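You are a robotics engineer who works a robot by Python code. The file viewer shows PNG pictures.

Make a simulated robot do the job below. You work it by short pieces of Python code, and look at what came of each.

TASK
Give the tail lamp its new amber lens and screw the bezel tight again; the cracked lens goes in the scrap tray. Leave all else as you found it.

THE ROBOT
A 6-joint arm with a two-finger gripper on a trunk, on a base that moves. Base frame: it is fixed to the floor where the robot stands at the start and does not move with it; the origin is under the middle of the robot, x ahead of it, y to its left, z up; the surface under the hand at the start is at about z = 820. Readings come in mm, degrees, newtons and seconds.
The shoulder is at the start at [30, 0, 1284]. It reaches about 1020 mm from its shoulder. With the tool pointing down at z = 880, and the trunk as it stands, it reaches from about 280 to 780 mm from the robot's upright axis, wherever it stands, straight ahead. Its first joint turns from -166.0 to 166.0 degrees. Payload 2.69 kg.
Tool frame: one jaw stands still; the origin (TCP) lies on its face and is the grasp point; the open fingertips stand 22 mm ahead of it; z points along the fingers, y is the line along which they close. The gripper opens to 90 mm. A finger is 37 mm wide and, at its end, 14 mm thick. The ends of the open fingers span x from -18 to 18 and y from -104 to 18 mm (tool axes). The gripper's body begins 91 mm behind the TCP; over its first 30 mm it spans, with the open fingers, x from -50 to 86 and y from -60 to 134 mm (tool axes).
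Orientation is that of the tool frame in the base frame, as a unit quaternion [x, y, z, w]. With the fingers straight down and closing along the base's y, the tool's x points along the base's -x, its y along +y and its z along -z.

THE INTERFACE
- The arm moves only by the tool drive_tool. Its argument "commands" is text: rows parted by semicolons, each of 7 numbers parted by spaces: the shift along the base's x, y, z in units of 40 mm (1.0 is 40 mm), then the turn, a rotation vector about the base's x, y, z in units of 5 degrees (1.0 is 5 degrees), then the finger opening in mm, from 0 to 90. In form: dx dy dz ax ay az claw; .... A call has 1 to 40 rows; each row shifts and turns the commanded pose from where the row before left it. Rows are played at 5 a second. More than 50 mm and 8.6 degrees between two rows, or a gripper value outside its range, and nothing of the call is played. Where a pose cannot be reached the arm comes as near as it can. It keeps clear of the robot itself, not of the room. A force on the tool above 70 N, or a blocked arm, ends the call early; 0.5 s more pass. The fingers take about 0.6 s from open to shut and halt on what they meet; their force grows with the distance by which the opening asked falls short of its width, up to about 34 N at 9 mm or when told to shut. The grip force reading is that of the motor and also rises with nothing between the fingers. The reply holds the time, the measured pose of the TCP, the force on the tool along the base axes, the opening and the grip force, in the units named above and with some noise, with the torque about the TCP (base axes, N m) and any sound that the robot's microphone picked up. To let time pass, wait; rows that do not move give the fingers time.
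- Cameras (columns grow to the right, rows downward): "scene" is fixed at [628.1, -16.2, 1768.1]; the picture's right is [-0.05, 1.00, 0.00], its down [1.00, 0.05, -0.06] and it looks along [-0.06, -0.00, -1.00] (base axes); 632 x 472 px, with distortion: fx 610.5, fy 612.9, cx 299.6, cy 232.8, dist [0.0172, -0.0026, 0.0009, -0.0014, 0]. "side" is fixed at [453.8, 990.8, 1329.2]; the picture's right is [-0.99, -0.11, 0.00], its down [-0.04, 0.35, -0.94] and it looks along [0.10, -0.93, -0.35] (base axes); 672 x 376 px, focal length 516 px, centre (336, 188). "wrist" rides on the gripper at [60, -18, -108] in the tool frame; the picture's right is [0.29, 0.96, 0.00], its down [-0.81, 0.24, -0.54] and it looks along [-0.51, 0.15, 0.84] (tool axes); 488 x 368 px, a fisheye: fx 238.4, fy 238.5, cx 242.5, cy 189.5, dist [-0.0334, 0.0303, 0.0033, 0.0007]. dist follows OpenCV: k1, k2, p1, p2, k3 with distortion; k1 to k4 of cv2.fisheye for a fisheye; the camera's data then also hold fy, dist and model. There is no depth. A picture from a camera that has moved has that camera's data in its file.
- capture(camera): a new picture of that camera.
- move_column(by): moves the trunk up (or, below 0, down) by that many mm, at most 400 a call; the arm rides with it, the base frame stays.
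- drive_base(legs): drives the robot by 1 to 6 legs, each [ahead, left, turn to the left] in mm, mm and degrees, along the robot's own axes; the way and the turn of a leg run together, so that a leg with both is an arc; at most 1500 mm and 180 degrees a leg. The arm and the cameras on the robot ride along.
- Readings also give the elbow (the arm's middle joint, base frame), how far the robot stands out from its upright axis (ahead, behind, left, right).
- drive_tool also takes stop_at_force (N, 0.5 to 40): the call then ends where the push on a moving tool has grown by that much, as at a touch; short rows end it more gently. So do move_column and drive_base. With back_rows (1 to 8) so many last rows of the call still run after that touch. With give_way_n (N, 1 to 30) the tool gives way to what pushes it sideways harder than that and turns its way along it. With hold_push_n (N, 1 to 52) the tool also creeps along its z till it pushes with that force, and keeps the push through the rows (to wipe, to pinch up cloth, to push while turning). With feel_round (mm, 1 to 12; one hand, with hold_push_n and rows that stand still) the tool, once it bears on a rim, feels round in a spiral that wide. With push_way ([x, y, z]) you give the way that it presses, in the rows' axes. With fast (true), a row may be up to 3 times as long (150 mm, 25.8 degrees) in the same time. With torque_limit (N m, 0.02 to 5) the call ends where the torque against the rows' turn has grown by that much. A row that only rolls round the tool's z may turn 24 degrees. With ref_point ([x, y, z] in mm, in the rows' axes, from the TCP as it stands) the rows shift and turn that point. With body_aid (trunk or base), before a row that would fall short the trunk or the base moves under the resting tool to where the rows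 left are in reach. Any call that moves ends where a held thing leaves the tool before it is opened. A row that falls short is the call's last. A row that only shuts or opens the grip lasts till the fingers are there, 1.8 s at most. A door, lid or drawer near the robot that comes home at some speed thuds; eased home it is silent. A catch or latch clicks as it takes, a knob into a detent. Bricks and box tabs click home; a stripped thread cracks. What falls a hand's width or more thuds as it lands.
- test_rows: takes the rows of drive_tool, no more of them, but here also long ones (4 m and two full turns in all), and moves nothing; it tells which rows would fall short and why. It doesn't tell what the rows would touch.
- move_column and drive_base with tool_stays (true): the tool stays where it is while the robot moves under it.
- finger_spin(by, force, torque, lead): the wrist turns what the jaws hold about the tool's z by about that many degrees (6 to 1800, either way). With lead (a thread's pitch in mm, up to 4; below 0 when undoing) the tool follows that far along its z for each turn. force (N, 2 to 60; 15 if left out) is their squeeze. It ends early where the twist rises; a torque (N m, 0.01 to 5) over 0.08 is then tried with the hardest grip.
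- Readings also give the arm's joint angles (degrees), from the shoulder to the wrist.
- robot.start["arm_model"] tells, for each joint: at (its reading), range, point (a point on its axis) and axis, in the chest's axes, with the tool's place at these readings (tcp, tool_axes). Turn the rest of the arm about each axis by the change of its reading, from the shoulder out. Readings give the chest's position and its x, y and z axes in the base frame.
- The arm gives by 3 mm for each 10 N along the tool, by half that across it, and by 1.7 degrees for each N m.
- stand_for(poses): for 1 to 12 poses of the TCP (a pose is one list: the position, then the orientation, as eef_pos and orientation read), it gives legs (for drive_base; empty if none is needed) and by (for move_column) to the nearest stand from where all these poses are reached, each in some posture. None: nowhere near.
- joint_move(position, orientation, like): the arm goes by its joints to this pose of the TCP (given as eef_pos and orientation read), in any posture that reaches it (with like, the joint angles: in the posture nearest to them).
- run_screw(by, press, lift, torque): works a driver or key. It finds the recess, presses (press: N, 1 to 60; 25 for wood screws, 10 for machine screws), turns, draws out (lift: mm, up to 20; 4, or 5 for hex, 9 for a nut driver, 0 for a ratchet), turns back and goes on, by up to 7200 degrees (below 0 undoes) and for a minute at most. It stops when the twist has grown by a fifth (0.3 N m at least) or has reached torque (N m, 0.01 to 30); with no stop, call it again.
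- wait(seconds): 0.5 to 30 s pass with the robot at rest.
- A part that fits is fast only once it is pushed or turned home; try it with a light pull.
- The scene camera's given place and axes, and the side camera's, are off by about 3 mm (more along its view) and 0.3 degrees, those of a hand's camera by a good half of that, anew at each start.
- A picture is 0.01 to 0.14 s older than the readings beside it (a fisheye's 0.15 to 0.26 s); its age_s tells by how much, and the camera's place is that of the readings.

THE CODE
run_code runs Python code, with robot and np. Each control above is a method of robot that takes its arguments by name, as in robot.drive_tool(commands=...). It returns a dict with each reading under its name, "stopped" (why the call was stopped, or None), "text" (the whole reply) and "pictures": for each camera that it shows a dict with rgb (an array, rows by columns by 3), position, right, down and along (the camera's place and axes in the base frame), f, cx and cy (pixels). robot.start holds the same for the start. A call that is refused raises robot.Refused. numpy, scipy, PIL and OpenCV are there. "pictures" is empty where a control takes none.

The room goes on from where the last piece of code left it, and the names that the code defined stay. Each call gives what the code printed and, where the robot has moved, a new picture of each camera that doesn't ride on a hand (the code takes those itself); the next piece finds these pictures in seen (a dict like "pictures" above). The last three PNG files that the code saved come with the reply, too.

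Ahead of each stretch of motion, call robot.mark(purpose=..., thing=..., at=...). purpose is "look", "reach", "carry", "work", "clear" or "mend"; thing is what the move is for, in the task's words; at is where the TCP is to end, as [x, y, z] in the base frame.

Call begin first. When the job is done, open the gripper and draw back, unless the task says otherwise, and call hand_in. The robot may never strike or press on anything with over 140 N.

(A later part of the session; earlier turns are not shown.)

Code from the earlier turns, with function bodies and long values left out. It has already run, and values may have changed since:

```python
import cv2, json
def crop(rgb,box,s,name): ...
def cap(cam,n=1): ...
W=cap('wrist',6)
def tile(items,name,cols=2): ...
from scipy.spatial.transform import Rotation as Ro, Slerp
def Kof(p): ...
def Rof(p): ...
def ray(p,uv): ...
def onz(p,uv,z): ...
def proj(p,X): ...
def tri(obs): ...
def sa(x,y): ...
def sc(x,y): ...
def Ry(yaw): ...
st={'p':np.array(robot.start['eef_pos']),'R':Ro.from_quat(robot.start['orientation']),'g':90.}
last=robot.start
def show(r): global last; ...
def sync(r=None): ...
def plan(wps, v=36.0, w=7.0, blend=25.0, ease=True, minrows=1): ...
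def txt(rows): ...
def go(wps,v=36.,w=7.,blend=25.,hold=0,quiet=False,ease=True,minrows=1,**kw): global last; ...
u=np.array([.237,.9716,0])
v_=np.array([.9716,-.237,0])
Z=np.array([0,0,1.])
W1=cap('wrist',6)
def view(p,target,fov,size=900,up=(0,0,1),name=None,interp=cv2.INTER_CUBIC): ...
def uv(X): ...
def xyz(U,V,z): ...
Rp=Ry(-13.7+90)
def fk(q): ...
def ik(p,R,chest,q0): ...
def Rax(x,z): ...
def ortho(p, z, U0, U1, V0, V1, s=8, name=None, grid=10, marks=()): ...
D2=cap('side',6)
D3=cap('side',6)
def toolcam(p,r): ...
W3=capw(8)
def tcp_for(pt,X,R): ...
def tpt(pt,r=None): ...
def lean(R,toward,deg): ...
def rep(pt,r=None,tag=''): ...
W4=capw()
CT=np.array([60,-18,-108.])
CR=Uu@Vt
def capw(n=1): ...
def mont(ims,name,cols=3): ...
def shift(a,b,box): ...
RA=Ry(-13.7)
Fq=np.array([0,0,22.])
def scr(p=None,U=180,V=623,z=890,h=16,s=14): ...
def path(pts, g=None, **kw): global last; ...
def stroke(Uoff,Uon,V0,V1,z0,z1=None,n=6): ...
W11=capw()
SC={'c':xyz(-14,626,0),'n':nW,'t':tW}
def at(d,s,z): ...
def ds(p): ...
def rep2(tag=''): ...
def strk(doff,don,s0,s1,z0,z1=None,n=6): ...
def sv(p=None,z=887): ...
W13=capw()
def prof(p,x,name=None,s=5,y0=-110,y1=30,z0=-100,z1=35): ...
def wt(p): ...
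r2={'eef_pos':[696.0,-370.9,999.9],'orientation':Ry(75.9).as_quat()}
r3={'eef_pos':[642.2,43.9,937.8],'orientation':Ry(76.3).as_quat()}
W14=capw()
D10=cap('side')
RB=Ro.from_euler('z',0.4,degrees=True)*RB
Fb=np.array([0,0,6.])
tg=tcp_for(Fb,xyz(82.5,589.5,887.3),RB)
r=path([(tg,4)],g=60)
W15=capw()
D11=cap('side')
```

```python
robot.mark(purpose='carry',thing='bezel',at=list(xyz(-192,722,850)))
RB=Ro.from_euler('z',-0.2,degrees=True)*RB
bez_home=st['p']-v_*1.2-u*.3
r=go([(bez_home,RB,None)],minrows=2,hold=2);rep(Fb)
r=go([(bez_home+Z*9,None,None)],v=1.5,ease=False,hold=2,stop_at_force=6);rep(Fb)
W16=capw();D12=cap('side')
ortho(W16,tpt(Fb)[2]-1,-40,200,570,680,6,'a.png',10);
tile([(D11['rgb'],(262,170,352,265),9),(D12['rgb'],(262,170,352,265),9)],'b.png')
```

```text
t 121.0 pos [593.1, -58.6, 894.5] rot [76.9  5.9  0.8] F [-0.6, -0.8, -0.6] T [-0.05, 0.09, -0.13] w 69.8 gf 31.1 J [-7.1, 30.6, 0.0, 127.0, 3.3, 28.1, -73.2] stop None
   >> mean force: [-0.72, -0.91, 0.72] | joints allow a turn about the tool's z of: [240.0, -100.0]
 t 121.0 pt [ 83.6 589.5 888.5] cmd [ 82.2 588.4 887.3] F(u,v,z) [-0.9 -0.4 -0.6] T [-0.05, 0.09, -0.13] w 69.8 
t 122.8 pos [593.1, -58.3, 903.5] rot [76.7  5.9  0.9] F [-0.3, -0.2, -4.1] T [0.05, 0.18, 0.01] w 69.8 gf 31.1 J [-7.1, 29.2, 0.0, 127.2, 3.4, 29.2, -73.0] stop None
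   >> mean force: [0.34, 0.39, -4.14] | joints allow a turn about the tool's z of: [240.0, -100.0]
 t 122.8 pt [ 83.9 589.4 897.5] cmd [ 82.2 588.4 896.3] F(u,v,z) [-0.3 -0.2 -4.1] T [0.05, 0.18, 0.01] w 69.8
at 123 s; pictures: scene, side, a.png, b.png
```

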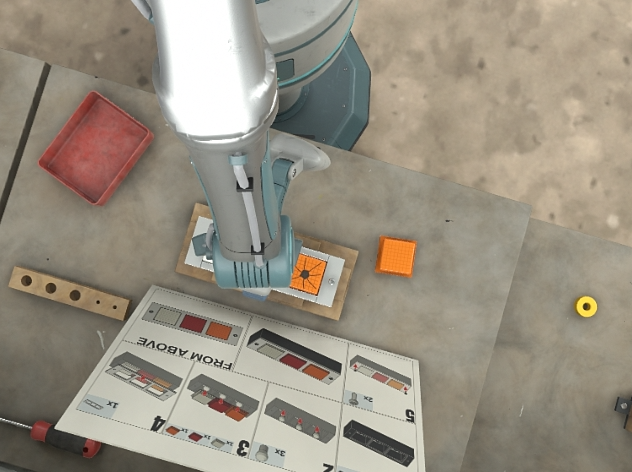

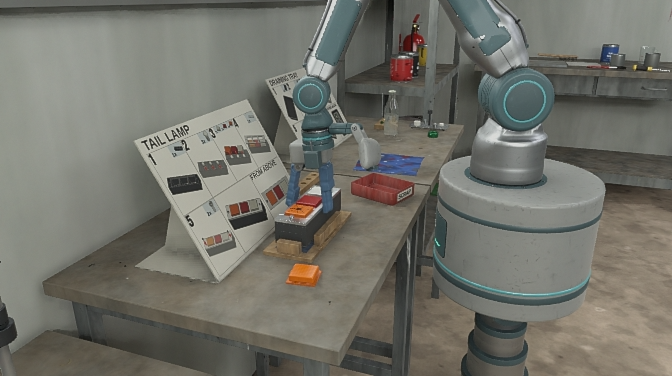

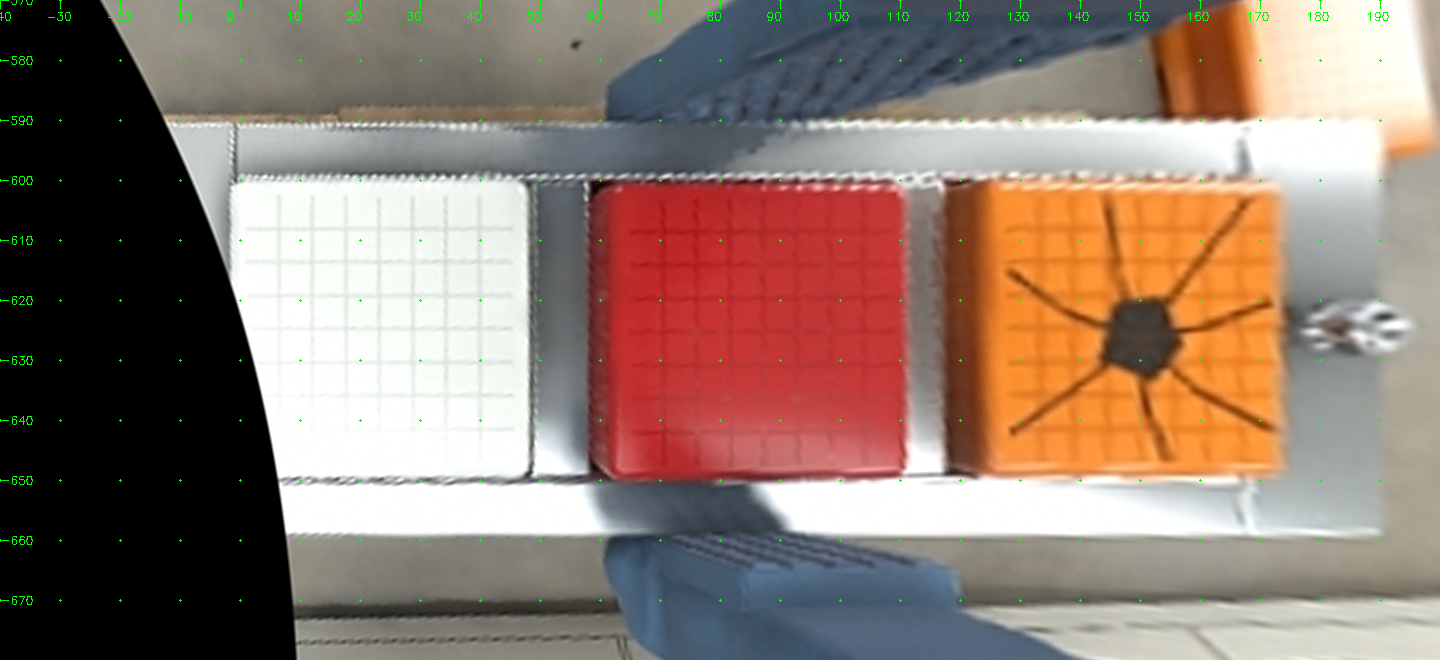

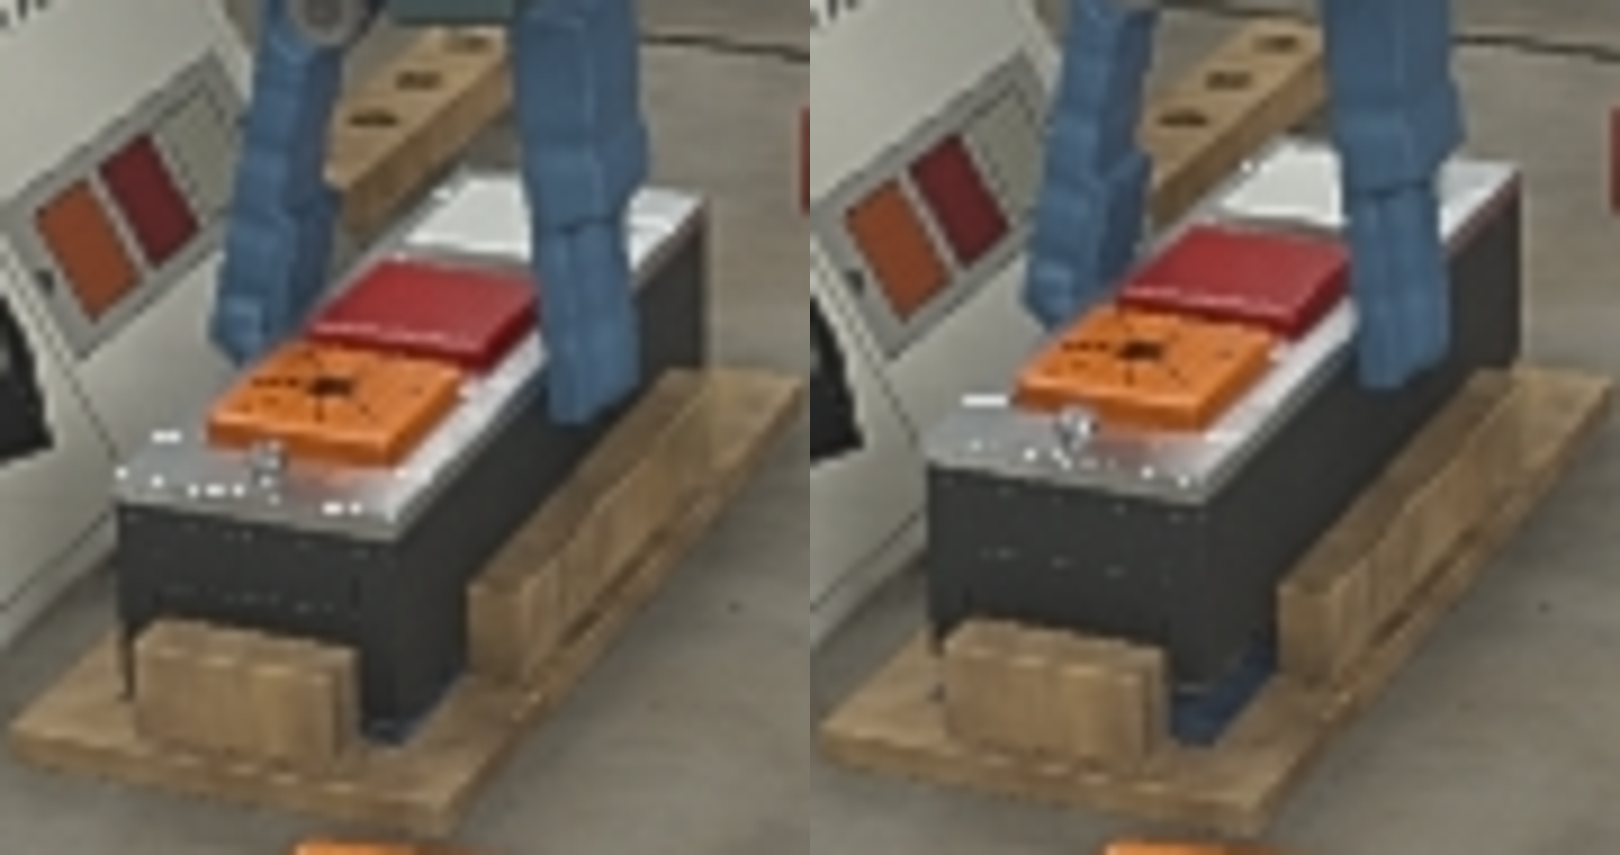

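```python
robot.mark(purpose='mend',thing='bezel',at=list(bez_home))
r=go([(bez_home,None,None)],v=2,ease=False,hold=1,quiet=True);rep(Fb)
r=path([(bez_home,4)],g=69.3);rep(Fb);print('grip',r['finger_force'])
r=go([(bez_home+Z*5,None,None)],v=1.2,ease=False,hold=3);rep(Fb)
W17=capw();D13=cap('side')
ortho(W17,tpt(Fb)[2]-1,-40,200,570,680,6,'a.png',10);
tile([(D11['rgb'],(262,170,352,265),9),(D13['rgb'],(262,170,352,265),9)],'b.png')
```

```text
t 124.2 pt [ 83.2 591.1 888. ] cmd [ 82.2 588.4 887.3] F(u,v,z) [ 1.8  0.4 -1.8] T [0.06, 0.15, 0.05] w 69.8 
 t 125.1 pt [ 83.5 590.9 888.2] cmd [ 82.2 588.4 887.3] F(u,v,z) [ 0.1 -1.5  1.8] T [0.0, -0.11, -0.03] w 70.5 
grip 2.5
t 126.8 pos [594.0, -59.8, 898.1] rot [76.7  5.8  0.9] F [0.4, -0.6, -2.0] T [0.0, 0.06, -0.01] w 70.5 gf 2.9 J [-7.0, 30.0, 0.0, 127.2, 3.4, 28.4, -73.1] stop None
   >> mean force: [0.13, -0.44, -1.67] | joints allow a turn about the tool's z of: [240.0, -100.0]
 t 126.8 pt [ 82.6 590.7 892.1] cmd [ 82.2 588.4 892.3] F(u,v,z) [-0.5  0.5 -2. ] T [0.0, 0.06, -0.01] w 70.5
at 127 s; pictures: scene, side, a.png, b.png
```

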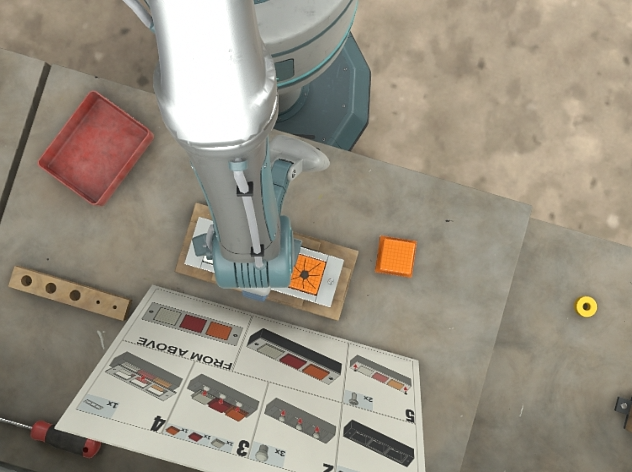

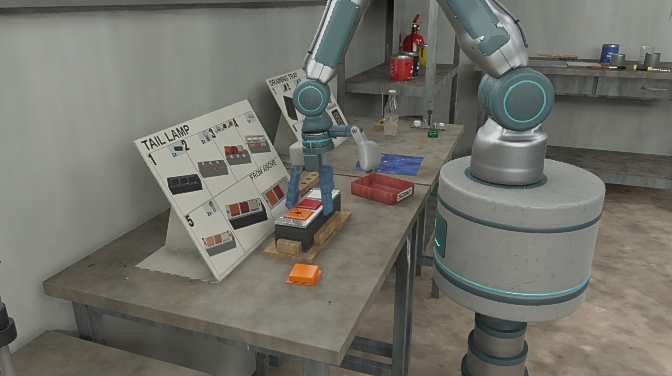

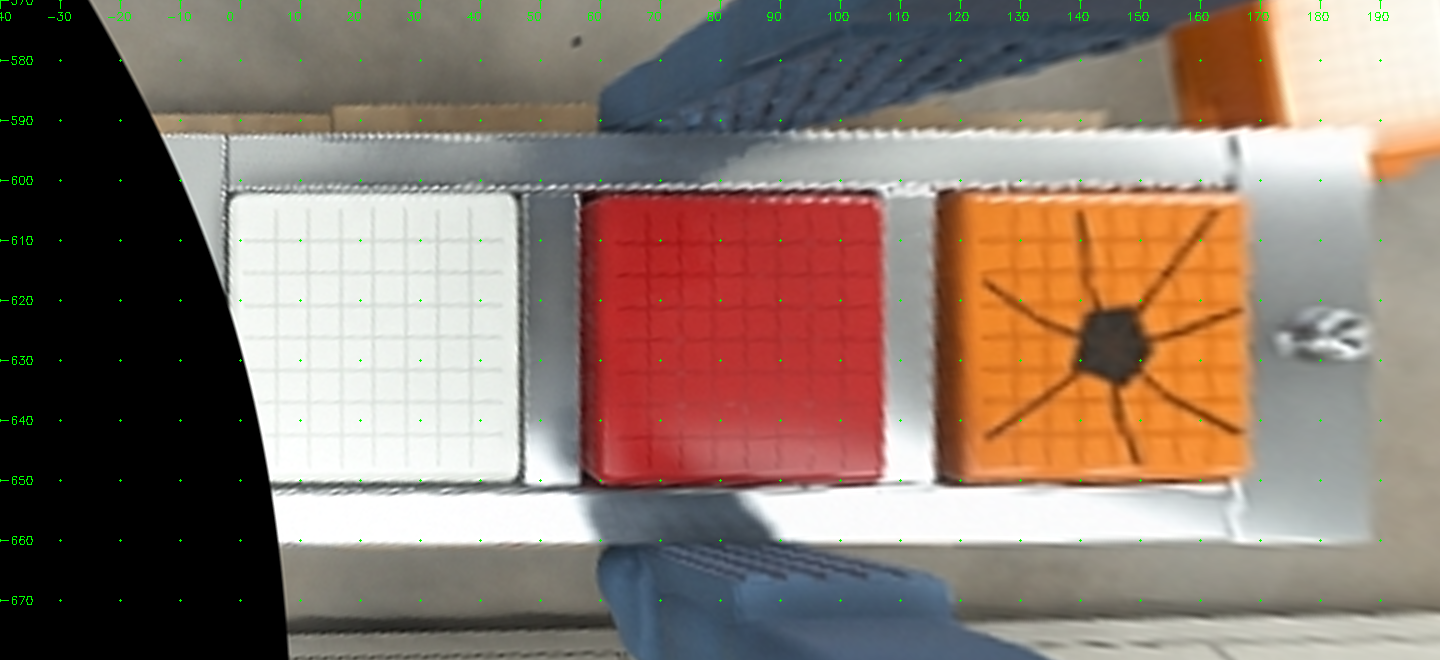

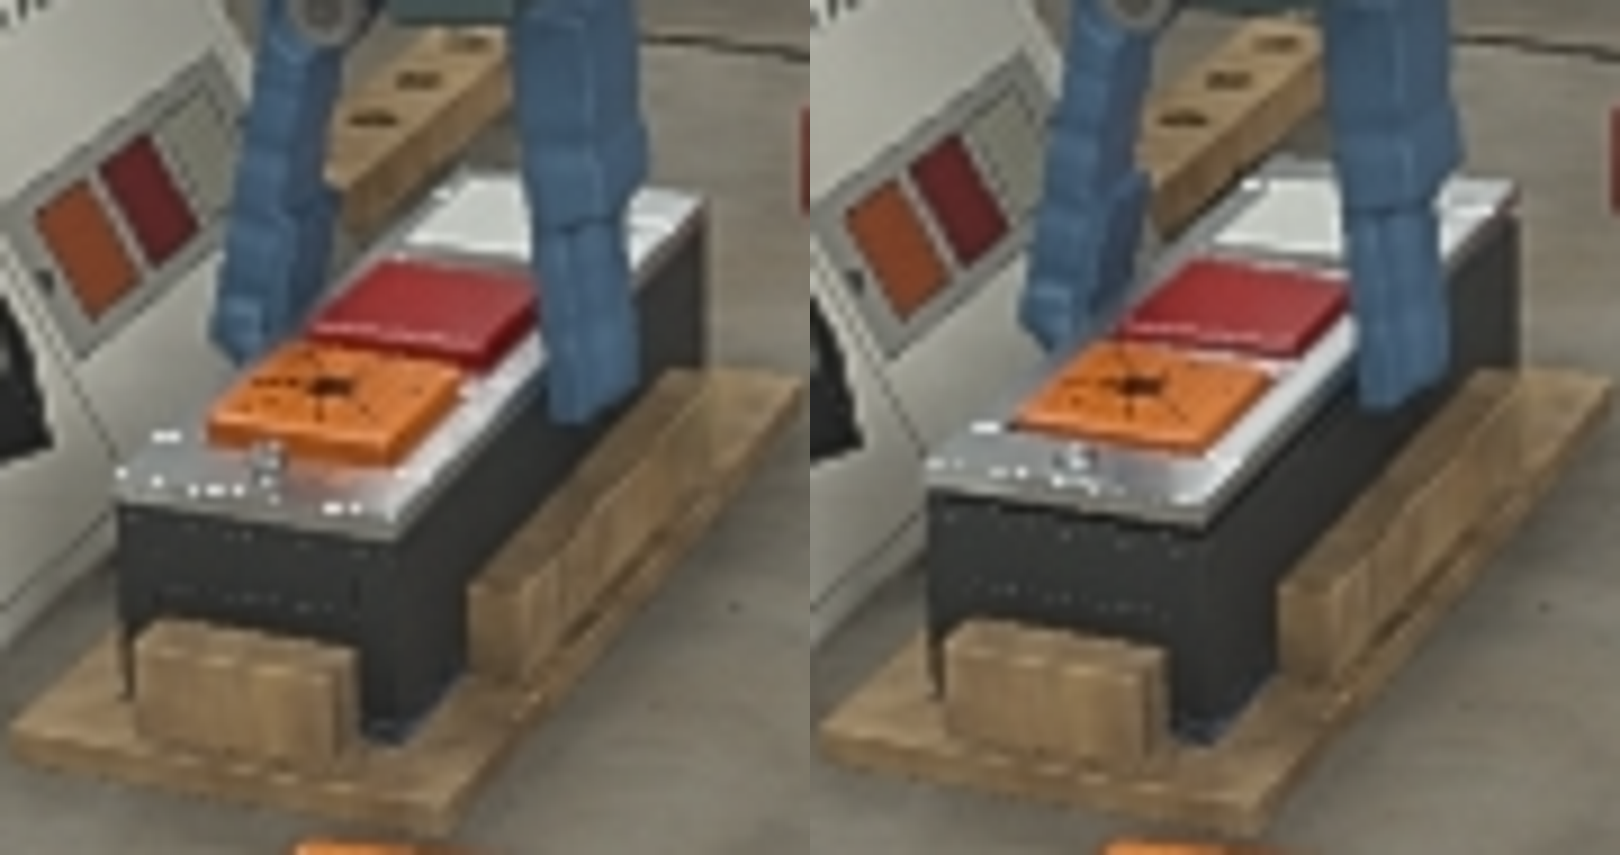

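```python
robot.mark(purpose='carry',thing='bezel',at=list(xyz(-192,722,850)))
r=path([(st['p'],3)],g=66);rep(Fb);print('grip',r['finger_force'])
r=go([(bez_home+Z*11,None,None)],v=1.2,ease=False,hold=3,stop_at_force=5);rep(Fb)
W18=capw();D14=cap('side')
ortho(W18,tpt(Fb)[2]-1,-40,200,570,680,6,'a.png',10);
tile([(D13['rgb'],(262,170,352,265),9),(D14['rgb'],(262,170,352,265),9)],'b.png')
```

```text
t 127.8 pt [ 82.9 590.4 892.3] cmd [ 82.2 588.4 892.3] F(u,v,z) [ 1.2 -0.7 -2.2] T [0.23, 0.02, 0.07] w 69.7 
grip 14.7
t 129.9 pos [592.4, -59.3, 904.8] rot [76.7  6.   0.9] F [-1.0, 0.1, -4.6] T [0.06, 0.14, -0.03] w 69.7 gf 14.3 J [-6.9, 29.0, 0.0, 127.3, 3.5, 29.5, -73.2] stop None
   >> mean force: [-0.19, -0.02, -4.34] | joints allow a turn about the tool's z of: [240.0, -100.0]
 t 129.9 pt [ 82.7 589.  898.8] cmd [ 82.2 588.4 898.3] F(u,v,z) [-0.1 -1.  -4.6] T [0.06, 0.14, -0.03] w 69.7
at 130 s; pictures: scene, side, a.png, b.png
```

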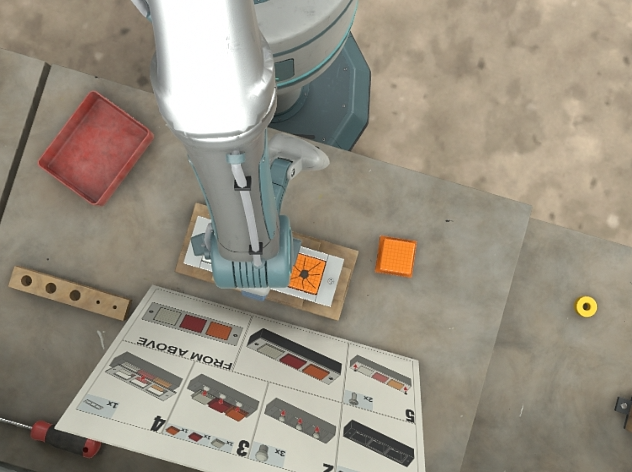

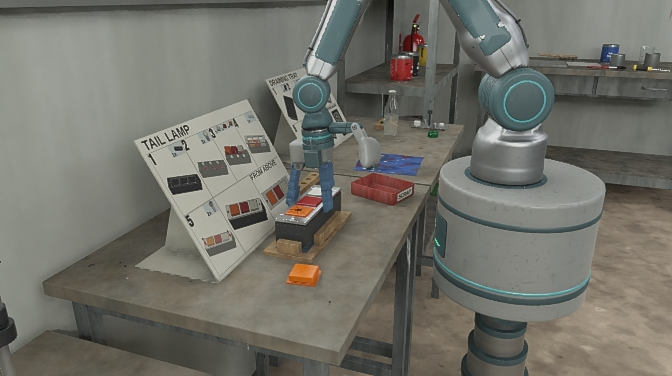

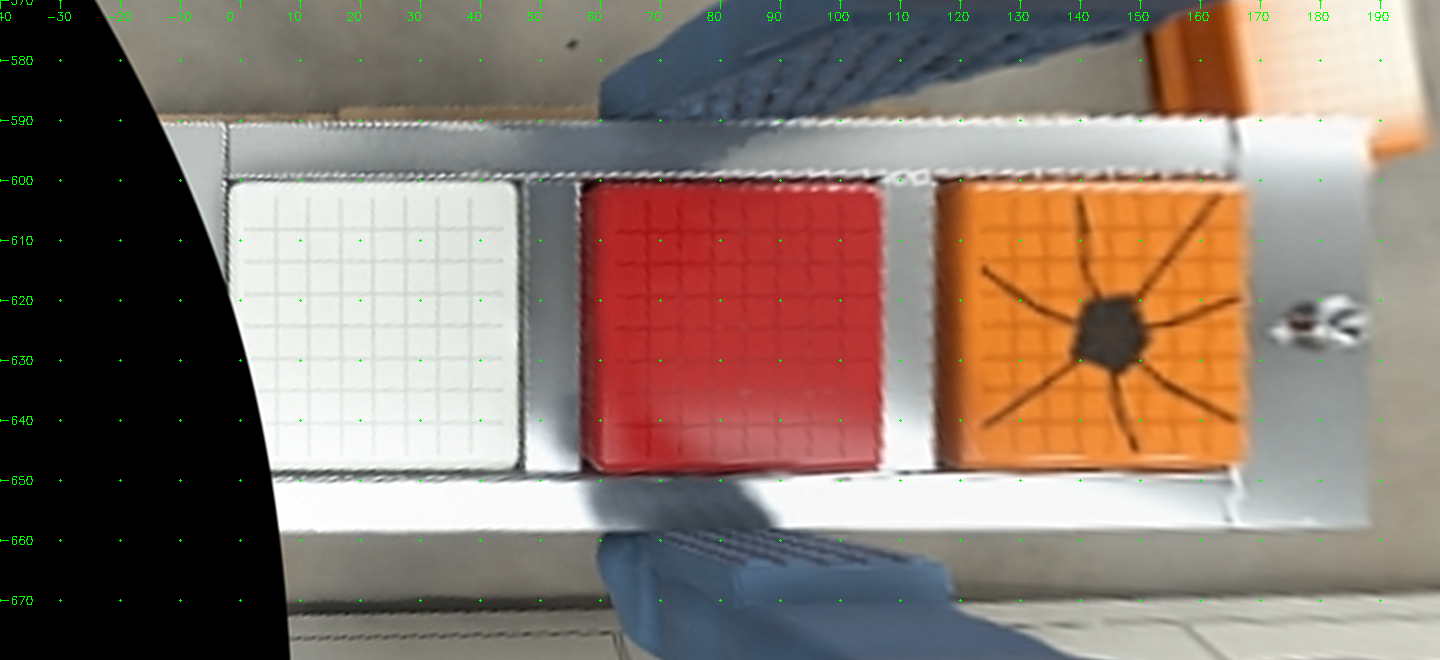

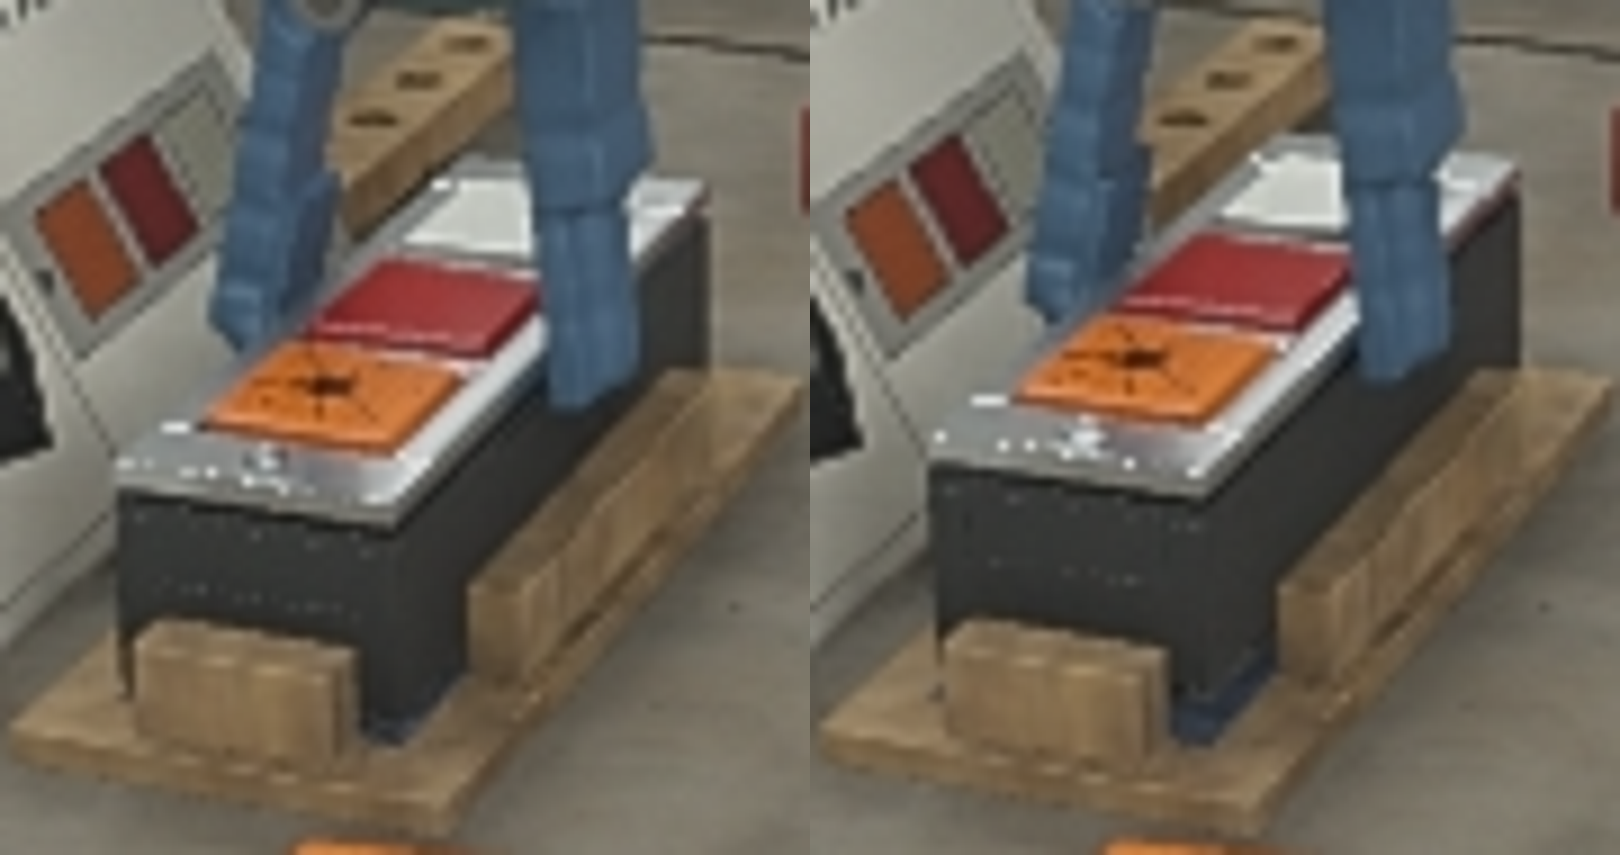

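```python
robot.mark(purpose='mend',thing='bezel',at=list(bez_home+Z*10))
r=go([(bez_home+Z*4,None,None)],v=2,ease=False,hold=3);rep(Fb)
r=path([(st['p'],4)],g=69.05);rep(Fb);print('grip',r['finger_force'])
r=go([(bez_home+Z*9,None,None)],v=1.0,ease=False,hold=3);rep(Fb)
W19=capw();D15=cap('side')
ortho(W19,tpt(Fb)[2]-1,-40,200,570,680,6,'a.png',10);
tile([(D13['rgb'],(262,170,352,265),9),(D15['rgb'],(262,170,352,265),9)],'b.png')
```

```text
t 131.6 pos [591.9, -59.4, 899.3] rot [76.4  5.9  0.9] F [0.2, -0.1, -4.1] T [0.0, 0.12, -0.01] w 69.7 gf 14.4 J [-6.9, 29.9, 0.0, 127.4, 3.5, 28.3, -73.2] stop None
   >> mean force: [-0.06, -0.15, -4.22] | joints allow a turn about the tool's z of: [240.0, -100.0]
 t 131.6 pt [ 82.5 588.6 893.3] cmd [ 82.2 588.4 891.3] F(u,v,z) [-0.   0.2 -4.1] T [0.0, 0.12, -0.01] w 69.7 
 t 132.6 pt [ 82.7 588.5 893. ] cmd [ 82.2 588.4 891.3] F(u,v,z) [-0.4 -0.   0.1] T [0.04, 0.03, -0.02] w 70.0 
grip 4.7
t 134.5 pos [595.4, -59.5, 900.2] rot [76.5  6.4  1.1] F [0.2, -0.9, -3.9] T [-0.02, 0.15, -0.01] w 69.7 gf 3.8 J [-6.9, 29.9, 0.0, 126.9, 3.6, 29.3, -73.3] stop stopped in row 6: the held thing left the tool; the commanded pose is now the measured one
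   >> joints allow a turn about the tool's z of: [240.0, -100.0] | stopped in row 6: the held thing left the tool; the commanded pose is now the measured one
 t 134.5 pt [ 83.3 591.9 894.2] cmd [ 83.3 591.9 894.2] F(u,v,z) [-0.8  0.4 -3.9] T [-0.02, 0.15, -0.01] w 69.7 stopped in row 6: the held thing left the tool; the commanded pose is now the measured one
at 135 s; pictures: scene, side, a.png, b.png
```

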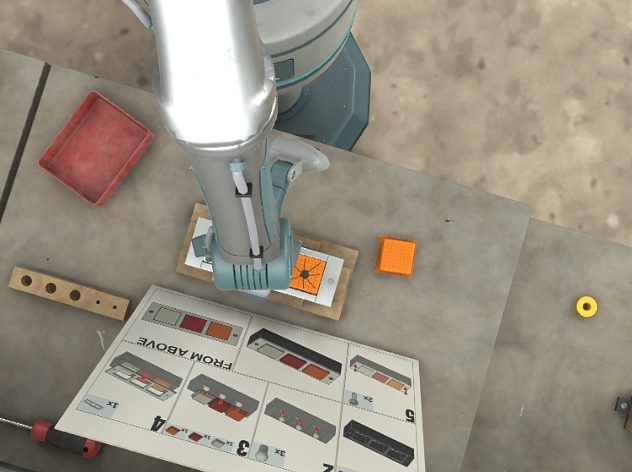

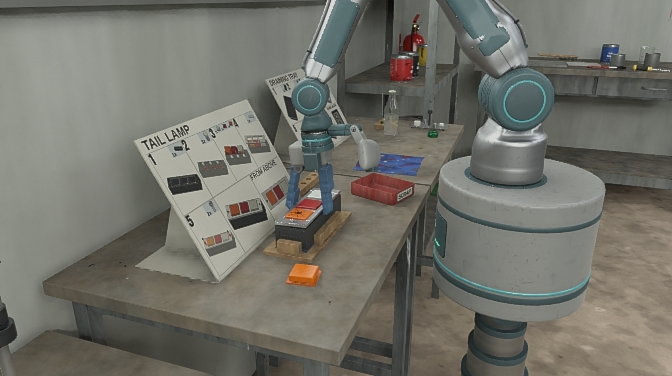

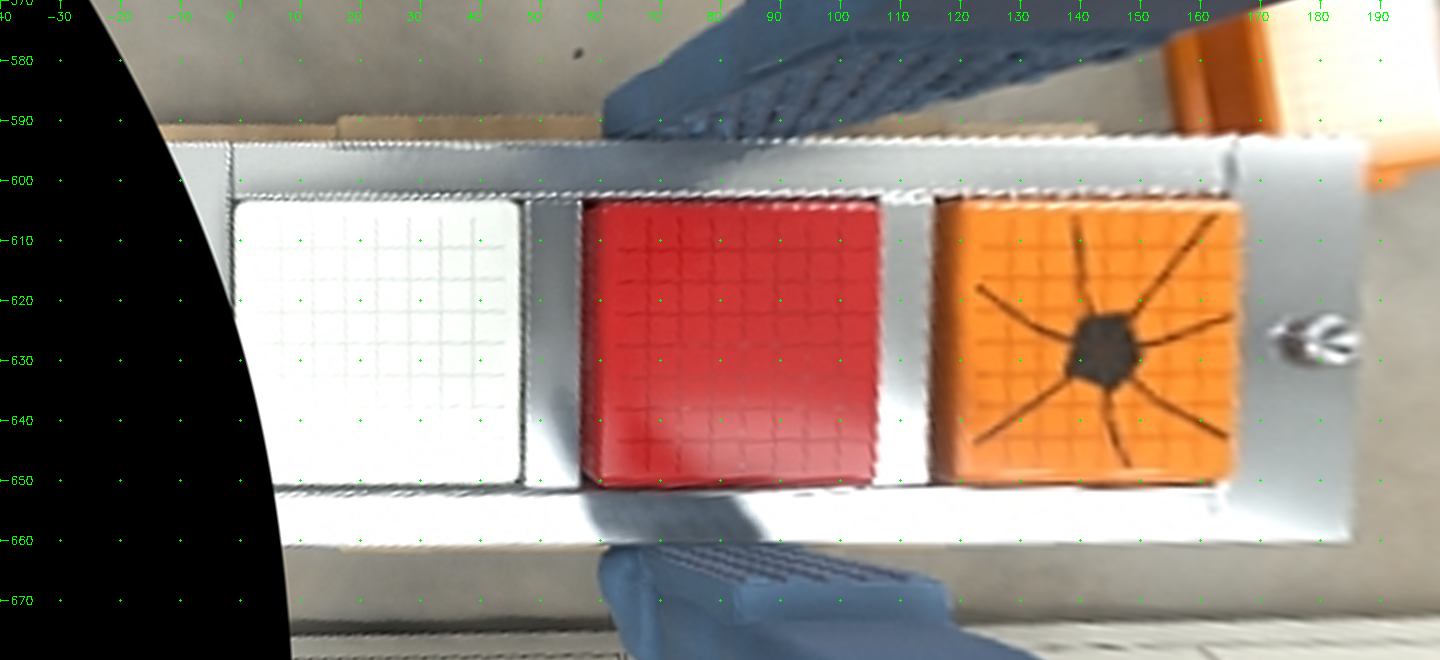

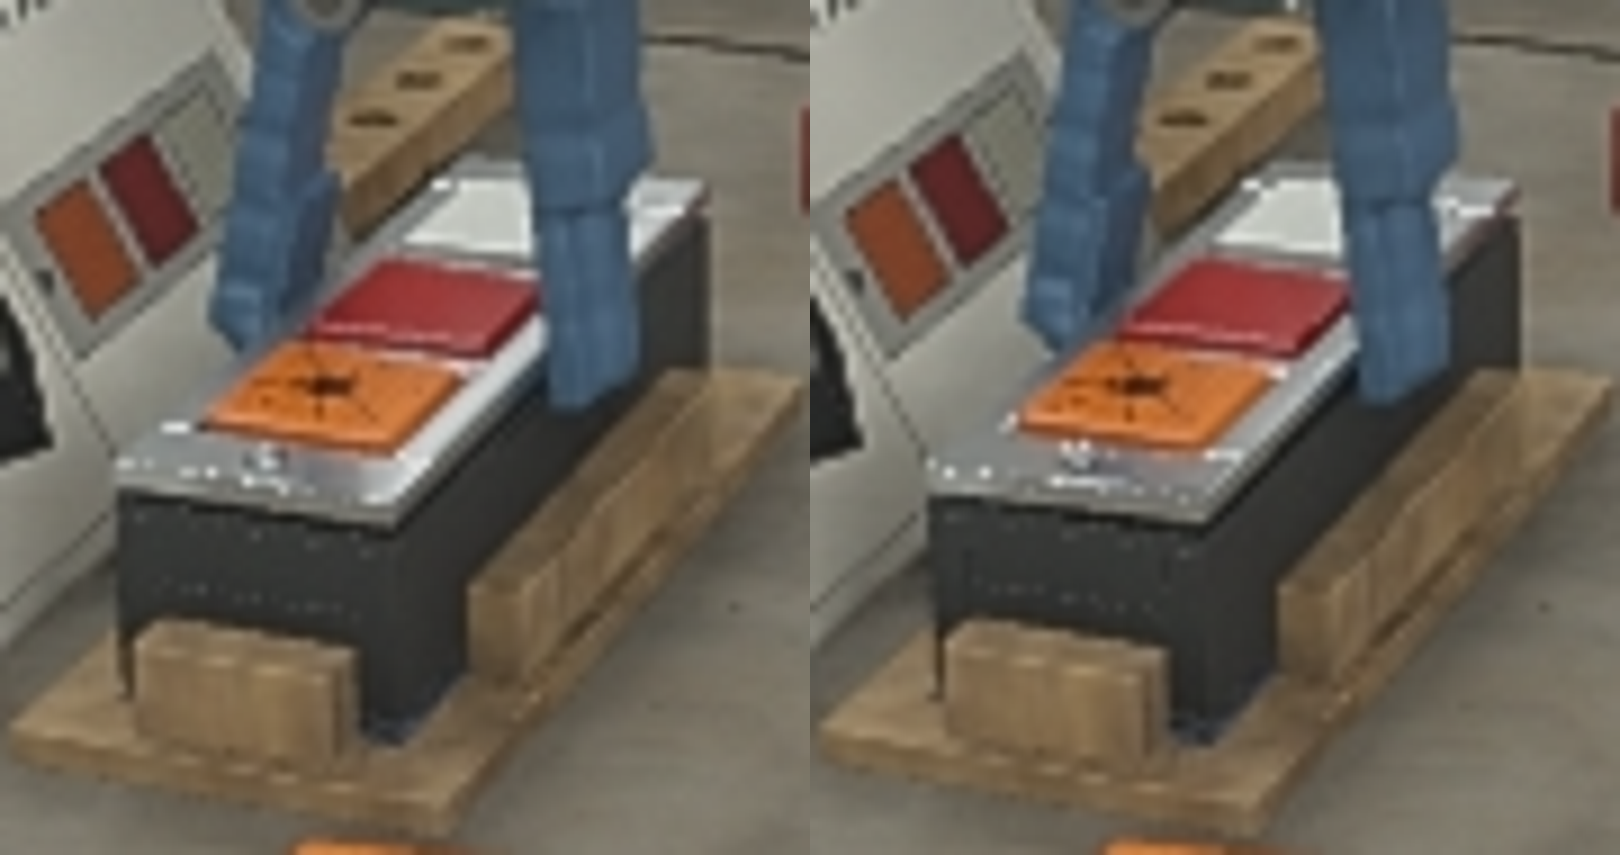

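```python
r=go([(st['p']-Z*6.5-v_*1.5,None,None)],v=1.5,ease=False,hold=1,quiet=True);rep(Fb)
r=path([(st['p'],2)],g=78)
r=go([(st['p']-v_*3,None,80),(st['p']-v_*3+Z*30,None,80)],v=10,blend=2);rep(Fb)
W20=capw();D16=cap('side')
ortho(W20,887.5,-40,200,570,680,6,'a.png',10);
def speck(p,U=103,V=542):
    im=ortho(p,820,U-12,U+12,V-12,V+12,5,grid=0).mean(2);im=cv2.GaussianBlur(im,(0,0),4)-cv2.GaussianBlur(im,(0,0),12)
    k=np.unravel_index(np.argmin(im),im.shape);return np.round([U-12+k[1]/5,V-12+k[0]/5,im.min()],1)
X=uv(onz(W15,proj(W15,xyz(57.4,574.8,887.5)),820));print(X)
for n in('W6','W7','W8','W9','W10','W14','W15','W16','W17','W18','W19','W20'):
    p=globals()[n];print(n,speck(p,X[0],X[1]),'rep-cam',uv(p['rep']-p['position']))
mont([view(p,xyz(181,625,892),9,500)['rgb'] for p in(W14,W15,W20,W11,W13,W1)],'b.png',3)
```

```text
t 135.8 pt [ 82.7 589.4 890.4] cmd [ 83.3 590.4 887.7] F(u,v,z) [-0.2  0.5  6. ] T [-0.08, -0.44, 0.04] w 70.0 
t 138.9 pos [589.2, -58.2, 924.1] rot [76.6  6.3  0.9] F [0.1, -0.6, 0.0] T [-0.01, -0.04, -0.04] w 81.1 gf 0.0 J [-7.2, 26.3, 0.0, 127.5, 2.9, 32.3, -72.3] stop None
   >> joints allow a turn about the tool's z of: [240.0, -100.0]
 t 138.9 pt [ 83.  585.6 918.1] cmd [ 83.3 587.4 917.7] F(u,v,z) [-0.6  0.2  0. ] T [-0.01, -0.04, -0.04] w 81.1 
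[ 76.8 547.8 820. ]
W6 [ 78.4 547.6 -39.5] rep-cam [ 0.1 -0.  -1.3]
W7 [ 64.8 545.2 -37. ] rep-cam [-0.1  0.3  1.5]
W8 [ 77.8 543.6 -42.3] rep-cam [-0.8  1.  -0.4]
W9 [ 76.8 544.6 -40.7] rep-cam [1.5 0.2 0.5]
W10 [ 79.2 539.2 -40.9] rep-cam [0.5 0.  0.6]
W14 [ 76.8 549.  -33.4] rep-cam [-1.  -0.1  1.1]
W15 [ 77.  547.8 -36.9] rep-cam [0.7 0.5 1.1]
W16 [ 76.6 548.8 -37.9] rep-cam [1.3 0.9 0.7]
W17 [ 76.4 549.4 -33.7] rep-cam [ 0.  -0.1  0.4]
W18 [ 77.  548.4 -32.7] rep-cam [0.1 0.4 0.2]
W19 [ 77.2 550.4 -37.4] rep-cam [-0.  -1.2  0.9]
W20 [ 77.  548.8 -39.6] rep-cam [-0.  -0.2  3.1]
at 139 s; pictures: scene, side, a.png, b.png
```

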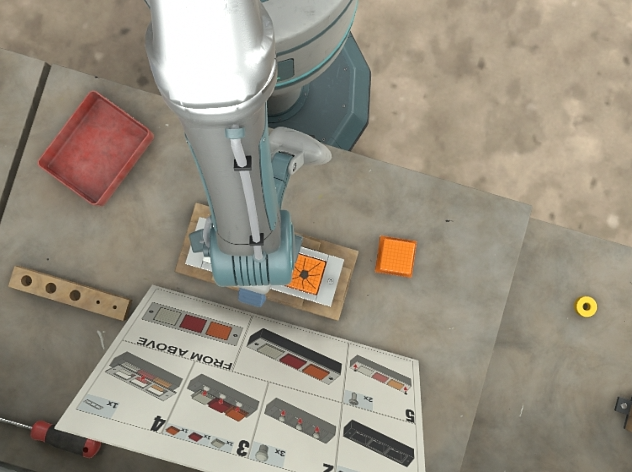

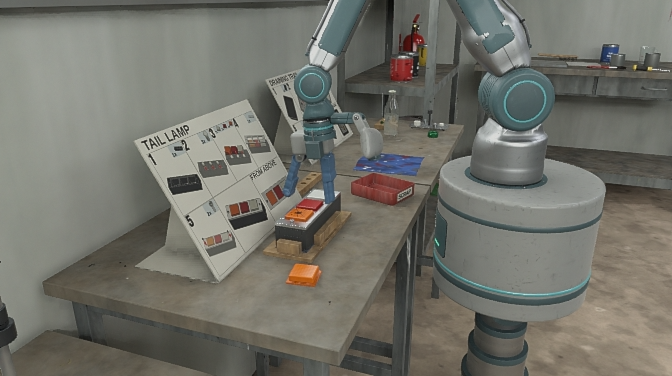

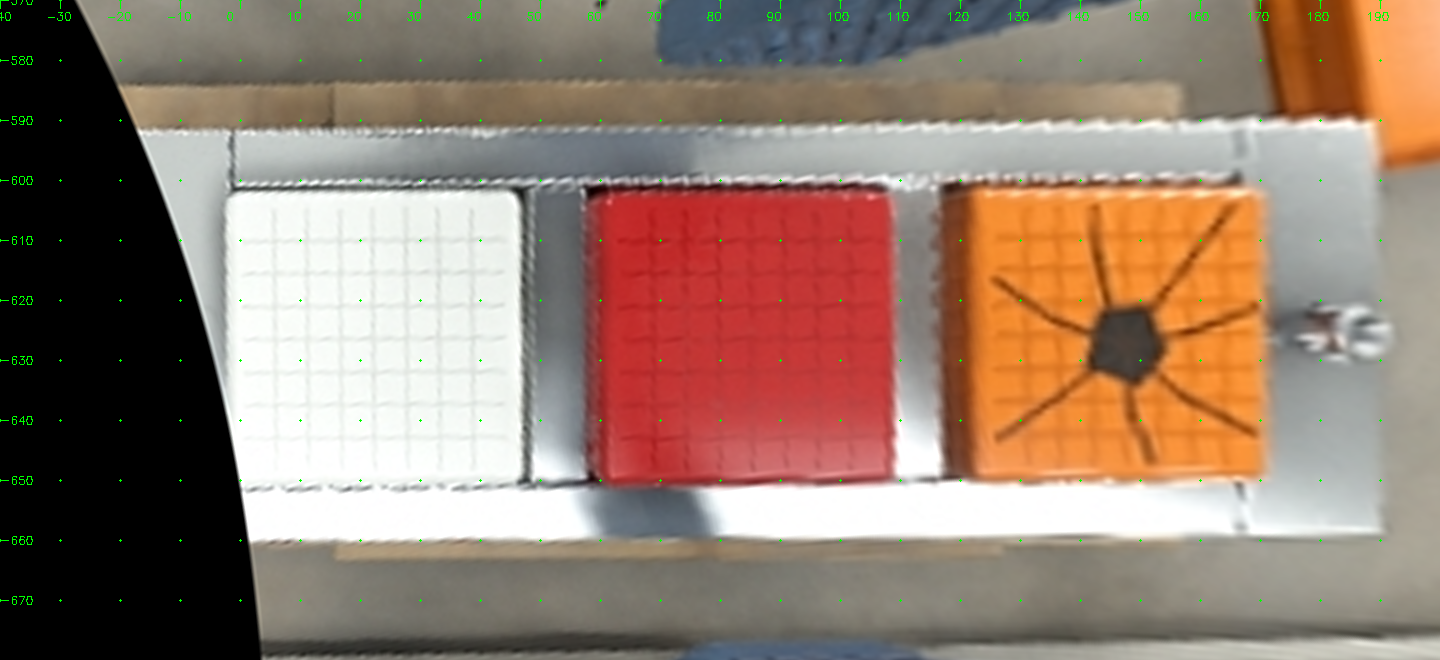

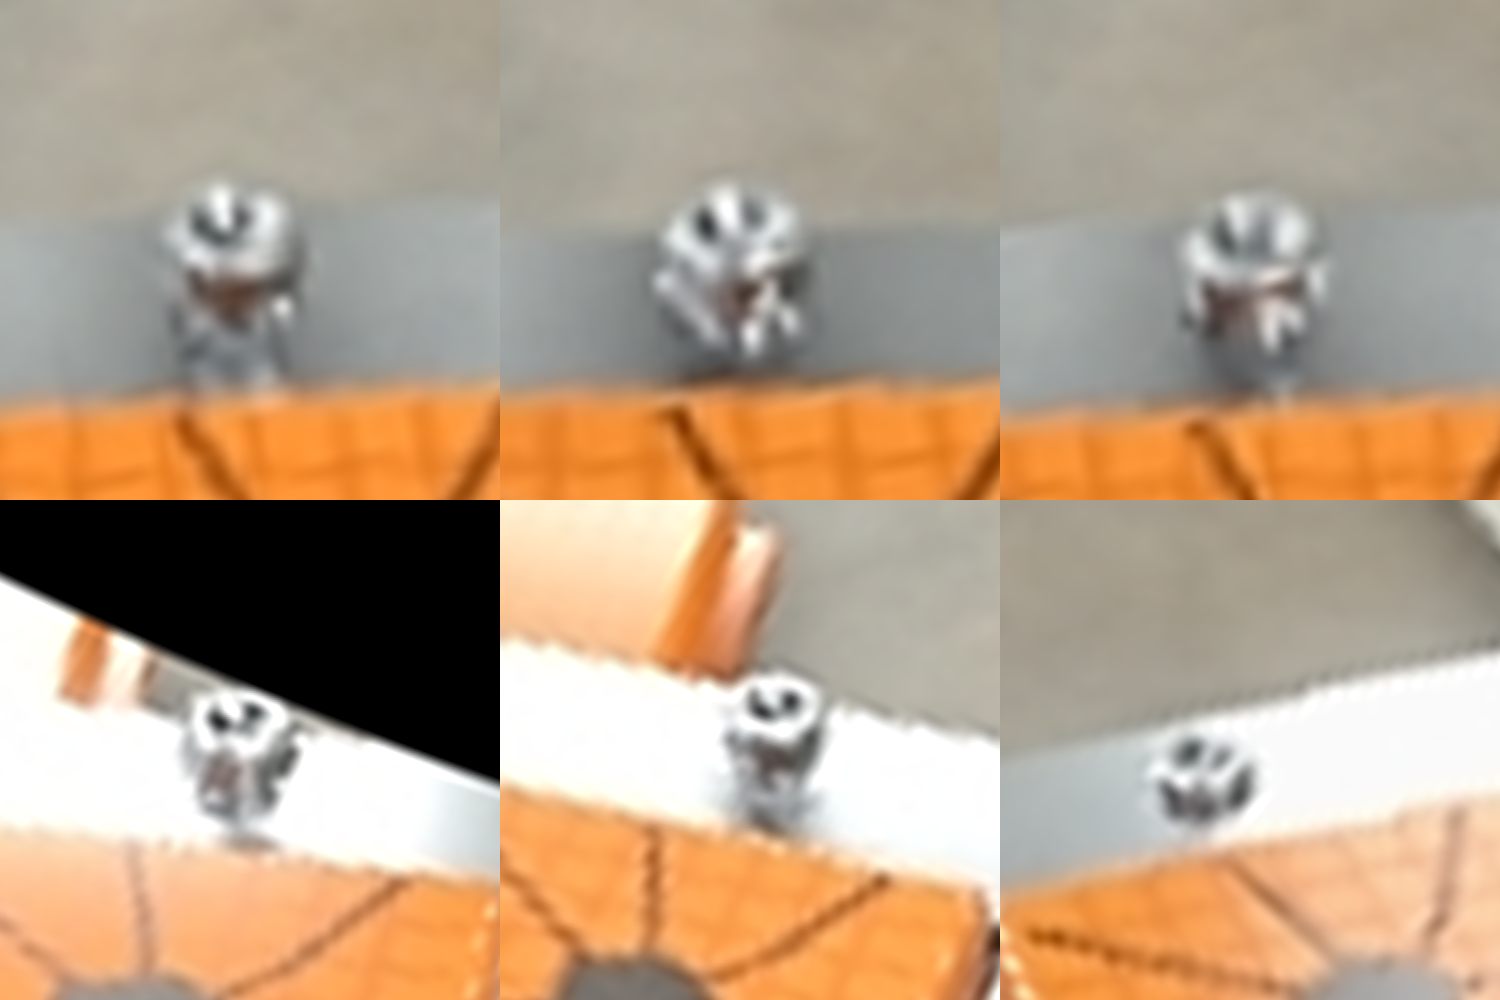

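```python
nA=RA.apply([0,1,0]);tA=RA.apply([1,0,0])
SC.update(c=xyz(181.5,622,0),n=nA,t=tA)
robot.mark(purpose='reach',thing='bezel screw at the amber end',at=list(at(7.5,-12,892)))
r=go([(at(6,-12,912),Ry(-5),22),(at(8,-12,892.5),RA,20)],v=20,w=8.4,blend=8,hold=4);rep2()
W21=capw();mont([sv(W21,888)],'a.png',1)
```

```text
t 142.8 pos [657.0, 33.8, 912.9] rot [-13.6   0.1  -0.5] F [-0.3, -0.3, -1.0] T [0.0, -0.02, -0.01] w 19.6 gf 0.0 J [-18.1, 32.8, 0.0, 116.2, -0.7, 31.1, 31.9] stop None
   >> mean force: [-0.02, 0.14, -0.12] | joints allow a turn about the tool's z of: [140.0, -200.0]
 t 142.8 d,s,z [  6.8  -8.2 890.9] cmd [  8.  -12.  892.5] F n,t,z [-0.4  0.2 -1. ] w 19.6
at 143 s; pictures: scene, side, a.png
```

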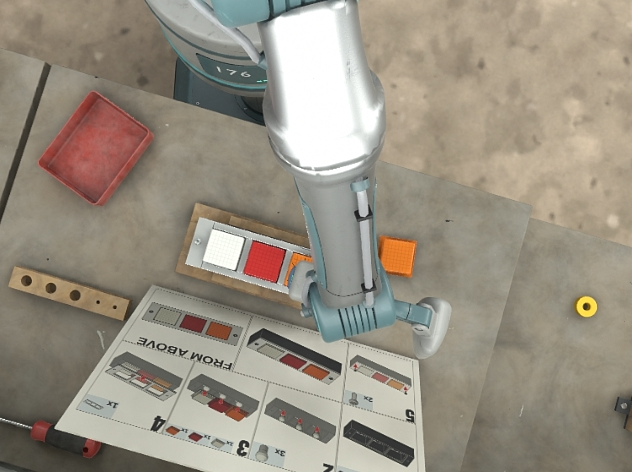

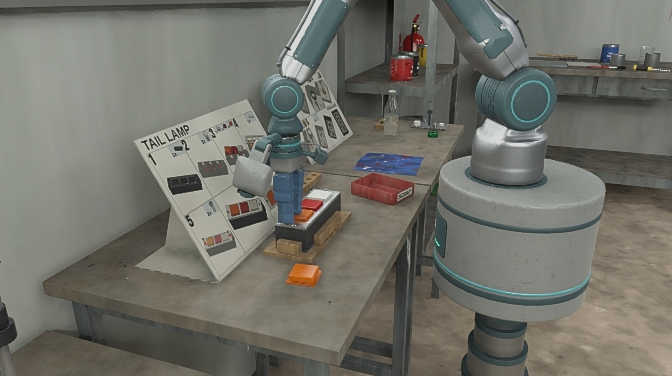

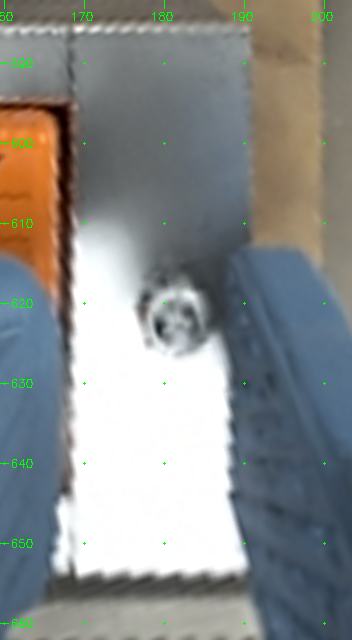

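```python
SC['c']=xyz(181.3,620,0)
robot.mark(purpose='work',thing='bezel screw at the amber end',at=list(at(5,12,892)))
def pushrows(dvec,n,N,pre=0,post=0,way=None):
    global last
    rows=[[0]*6+[st['g']]]*pre+[list(np.array(dvec)/40/max(n,1))+[0,0,0,st['g']]]*n+[[0]*6+[st['g']]]*post
    r=robot.drive_tool(commands=txt(rows),hold_push_n=N,push_way=[float(x) for x in (-SC['n'] if way is None else way)]);last=r
    st['p']=st['p']+np.array(dvec)
    return r
ims=[]
r=pushrows(np.zeros(3),0,4,pre=4);show(r);rep2();ims.append(sv())
for k in range(3):
    r=pushrows(tA*7.5,3,4,post=3);show(r);rep2();ims.append(sv())
mont(ims,'a.png',4)
```

```text
t 143.8 pos [656.9, 32.1, 914.1] rot [-13.6   0.   -0.3] F [0.3, 2.5, 0.3] T [0.04, 0.04, -0.02] w 19.6 gf 0.1 J [-17.8, 32.6, 0.0, 116.5, -0.6, 31.0, 31.5] stop None
   >> mean force: [-0.19, 1.11, 0.19] | joints allow a turn about the tool's z of: [140.0, -200.0]
 t 143.8 d,s,z [  5.4 -10.5 892.1] cmd [  8.2 -14.  892.5] F n,t,z [2.5 0.3 0.3] w 19.6
t 145.3 pos [650.4, 33.2, 914.1] rot [-13.6  -0.1  -0.4] F [2.0, 4.3, 0.1] T [0.05, -0.04, -0.04] w 19.6 gf 0.0 J [-18.3, 32.0, 0.0, 117.8, -0.6, 30.1, 31.9] stop None
   >> mean force: [2.39, 2.71, -0.01] | joints allow a turn about the tool's z of: [140.0, -200.0]
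 t 145.3 d,s,z [  4.9  -4.  892.1] cmd [  8.2  -6.5 892.5] F n,t,z [ 4.7 -0.9  0.1] w 19.6
t 146.7 pos [644.3, 35.2, 914.0] rot [-13.4  -0.1  -0.4] F [2.0, 4.0, -0.6] T [0.06, -0.05, 0.02] w 19.6 gf 0.0 J [-18.7, 31.5, 0.0, 118.9, -0.6, 29.5, 32.3] stop None
   >> mean force: [2.45, 3.06, -0.03] | joints allow a turn about the tool's z of: [140.0, -200.0]
 t 146.7 d,s,z [  5.4   2.4 892. ] cmd [  8.2   1.  892.5] F n,t,z [ 4.4 -1.  -0.6] w 19.6
t 148.4 pos [636.7, 36.2, 913.9] rot [-13.4  -0.1  -0.4] F [2.4, 2.3, -0.1] T [0.04, -0.05, 0.05] w 19.6 gf 0.0 J [-19.2, 30.9, 0.0, 120.1, -0.6, 28.9, 32.9] stop None
   >> mean force: [2.88, 3.45, -0.07] | joints allow a turn about the tool's z of: [140.0, -200.0]
 t 148.4 d,s,z [  4.6  10.  891.9] cmd [  8.2   8.5 892.5] F n,t,z [ 2.8 -1.8 -0.1] w 19.6
at 148 s; pictures: scene, side, a.png
```

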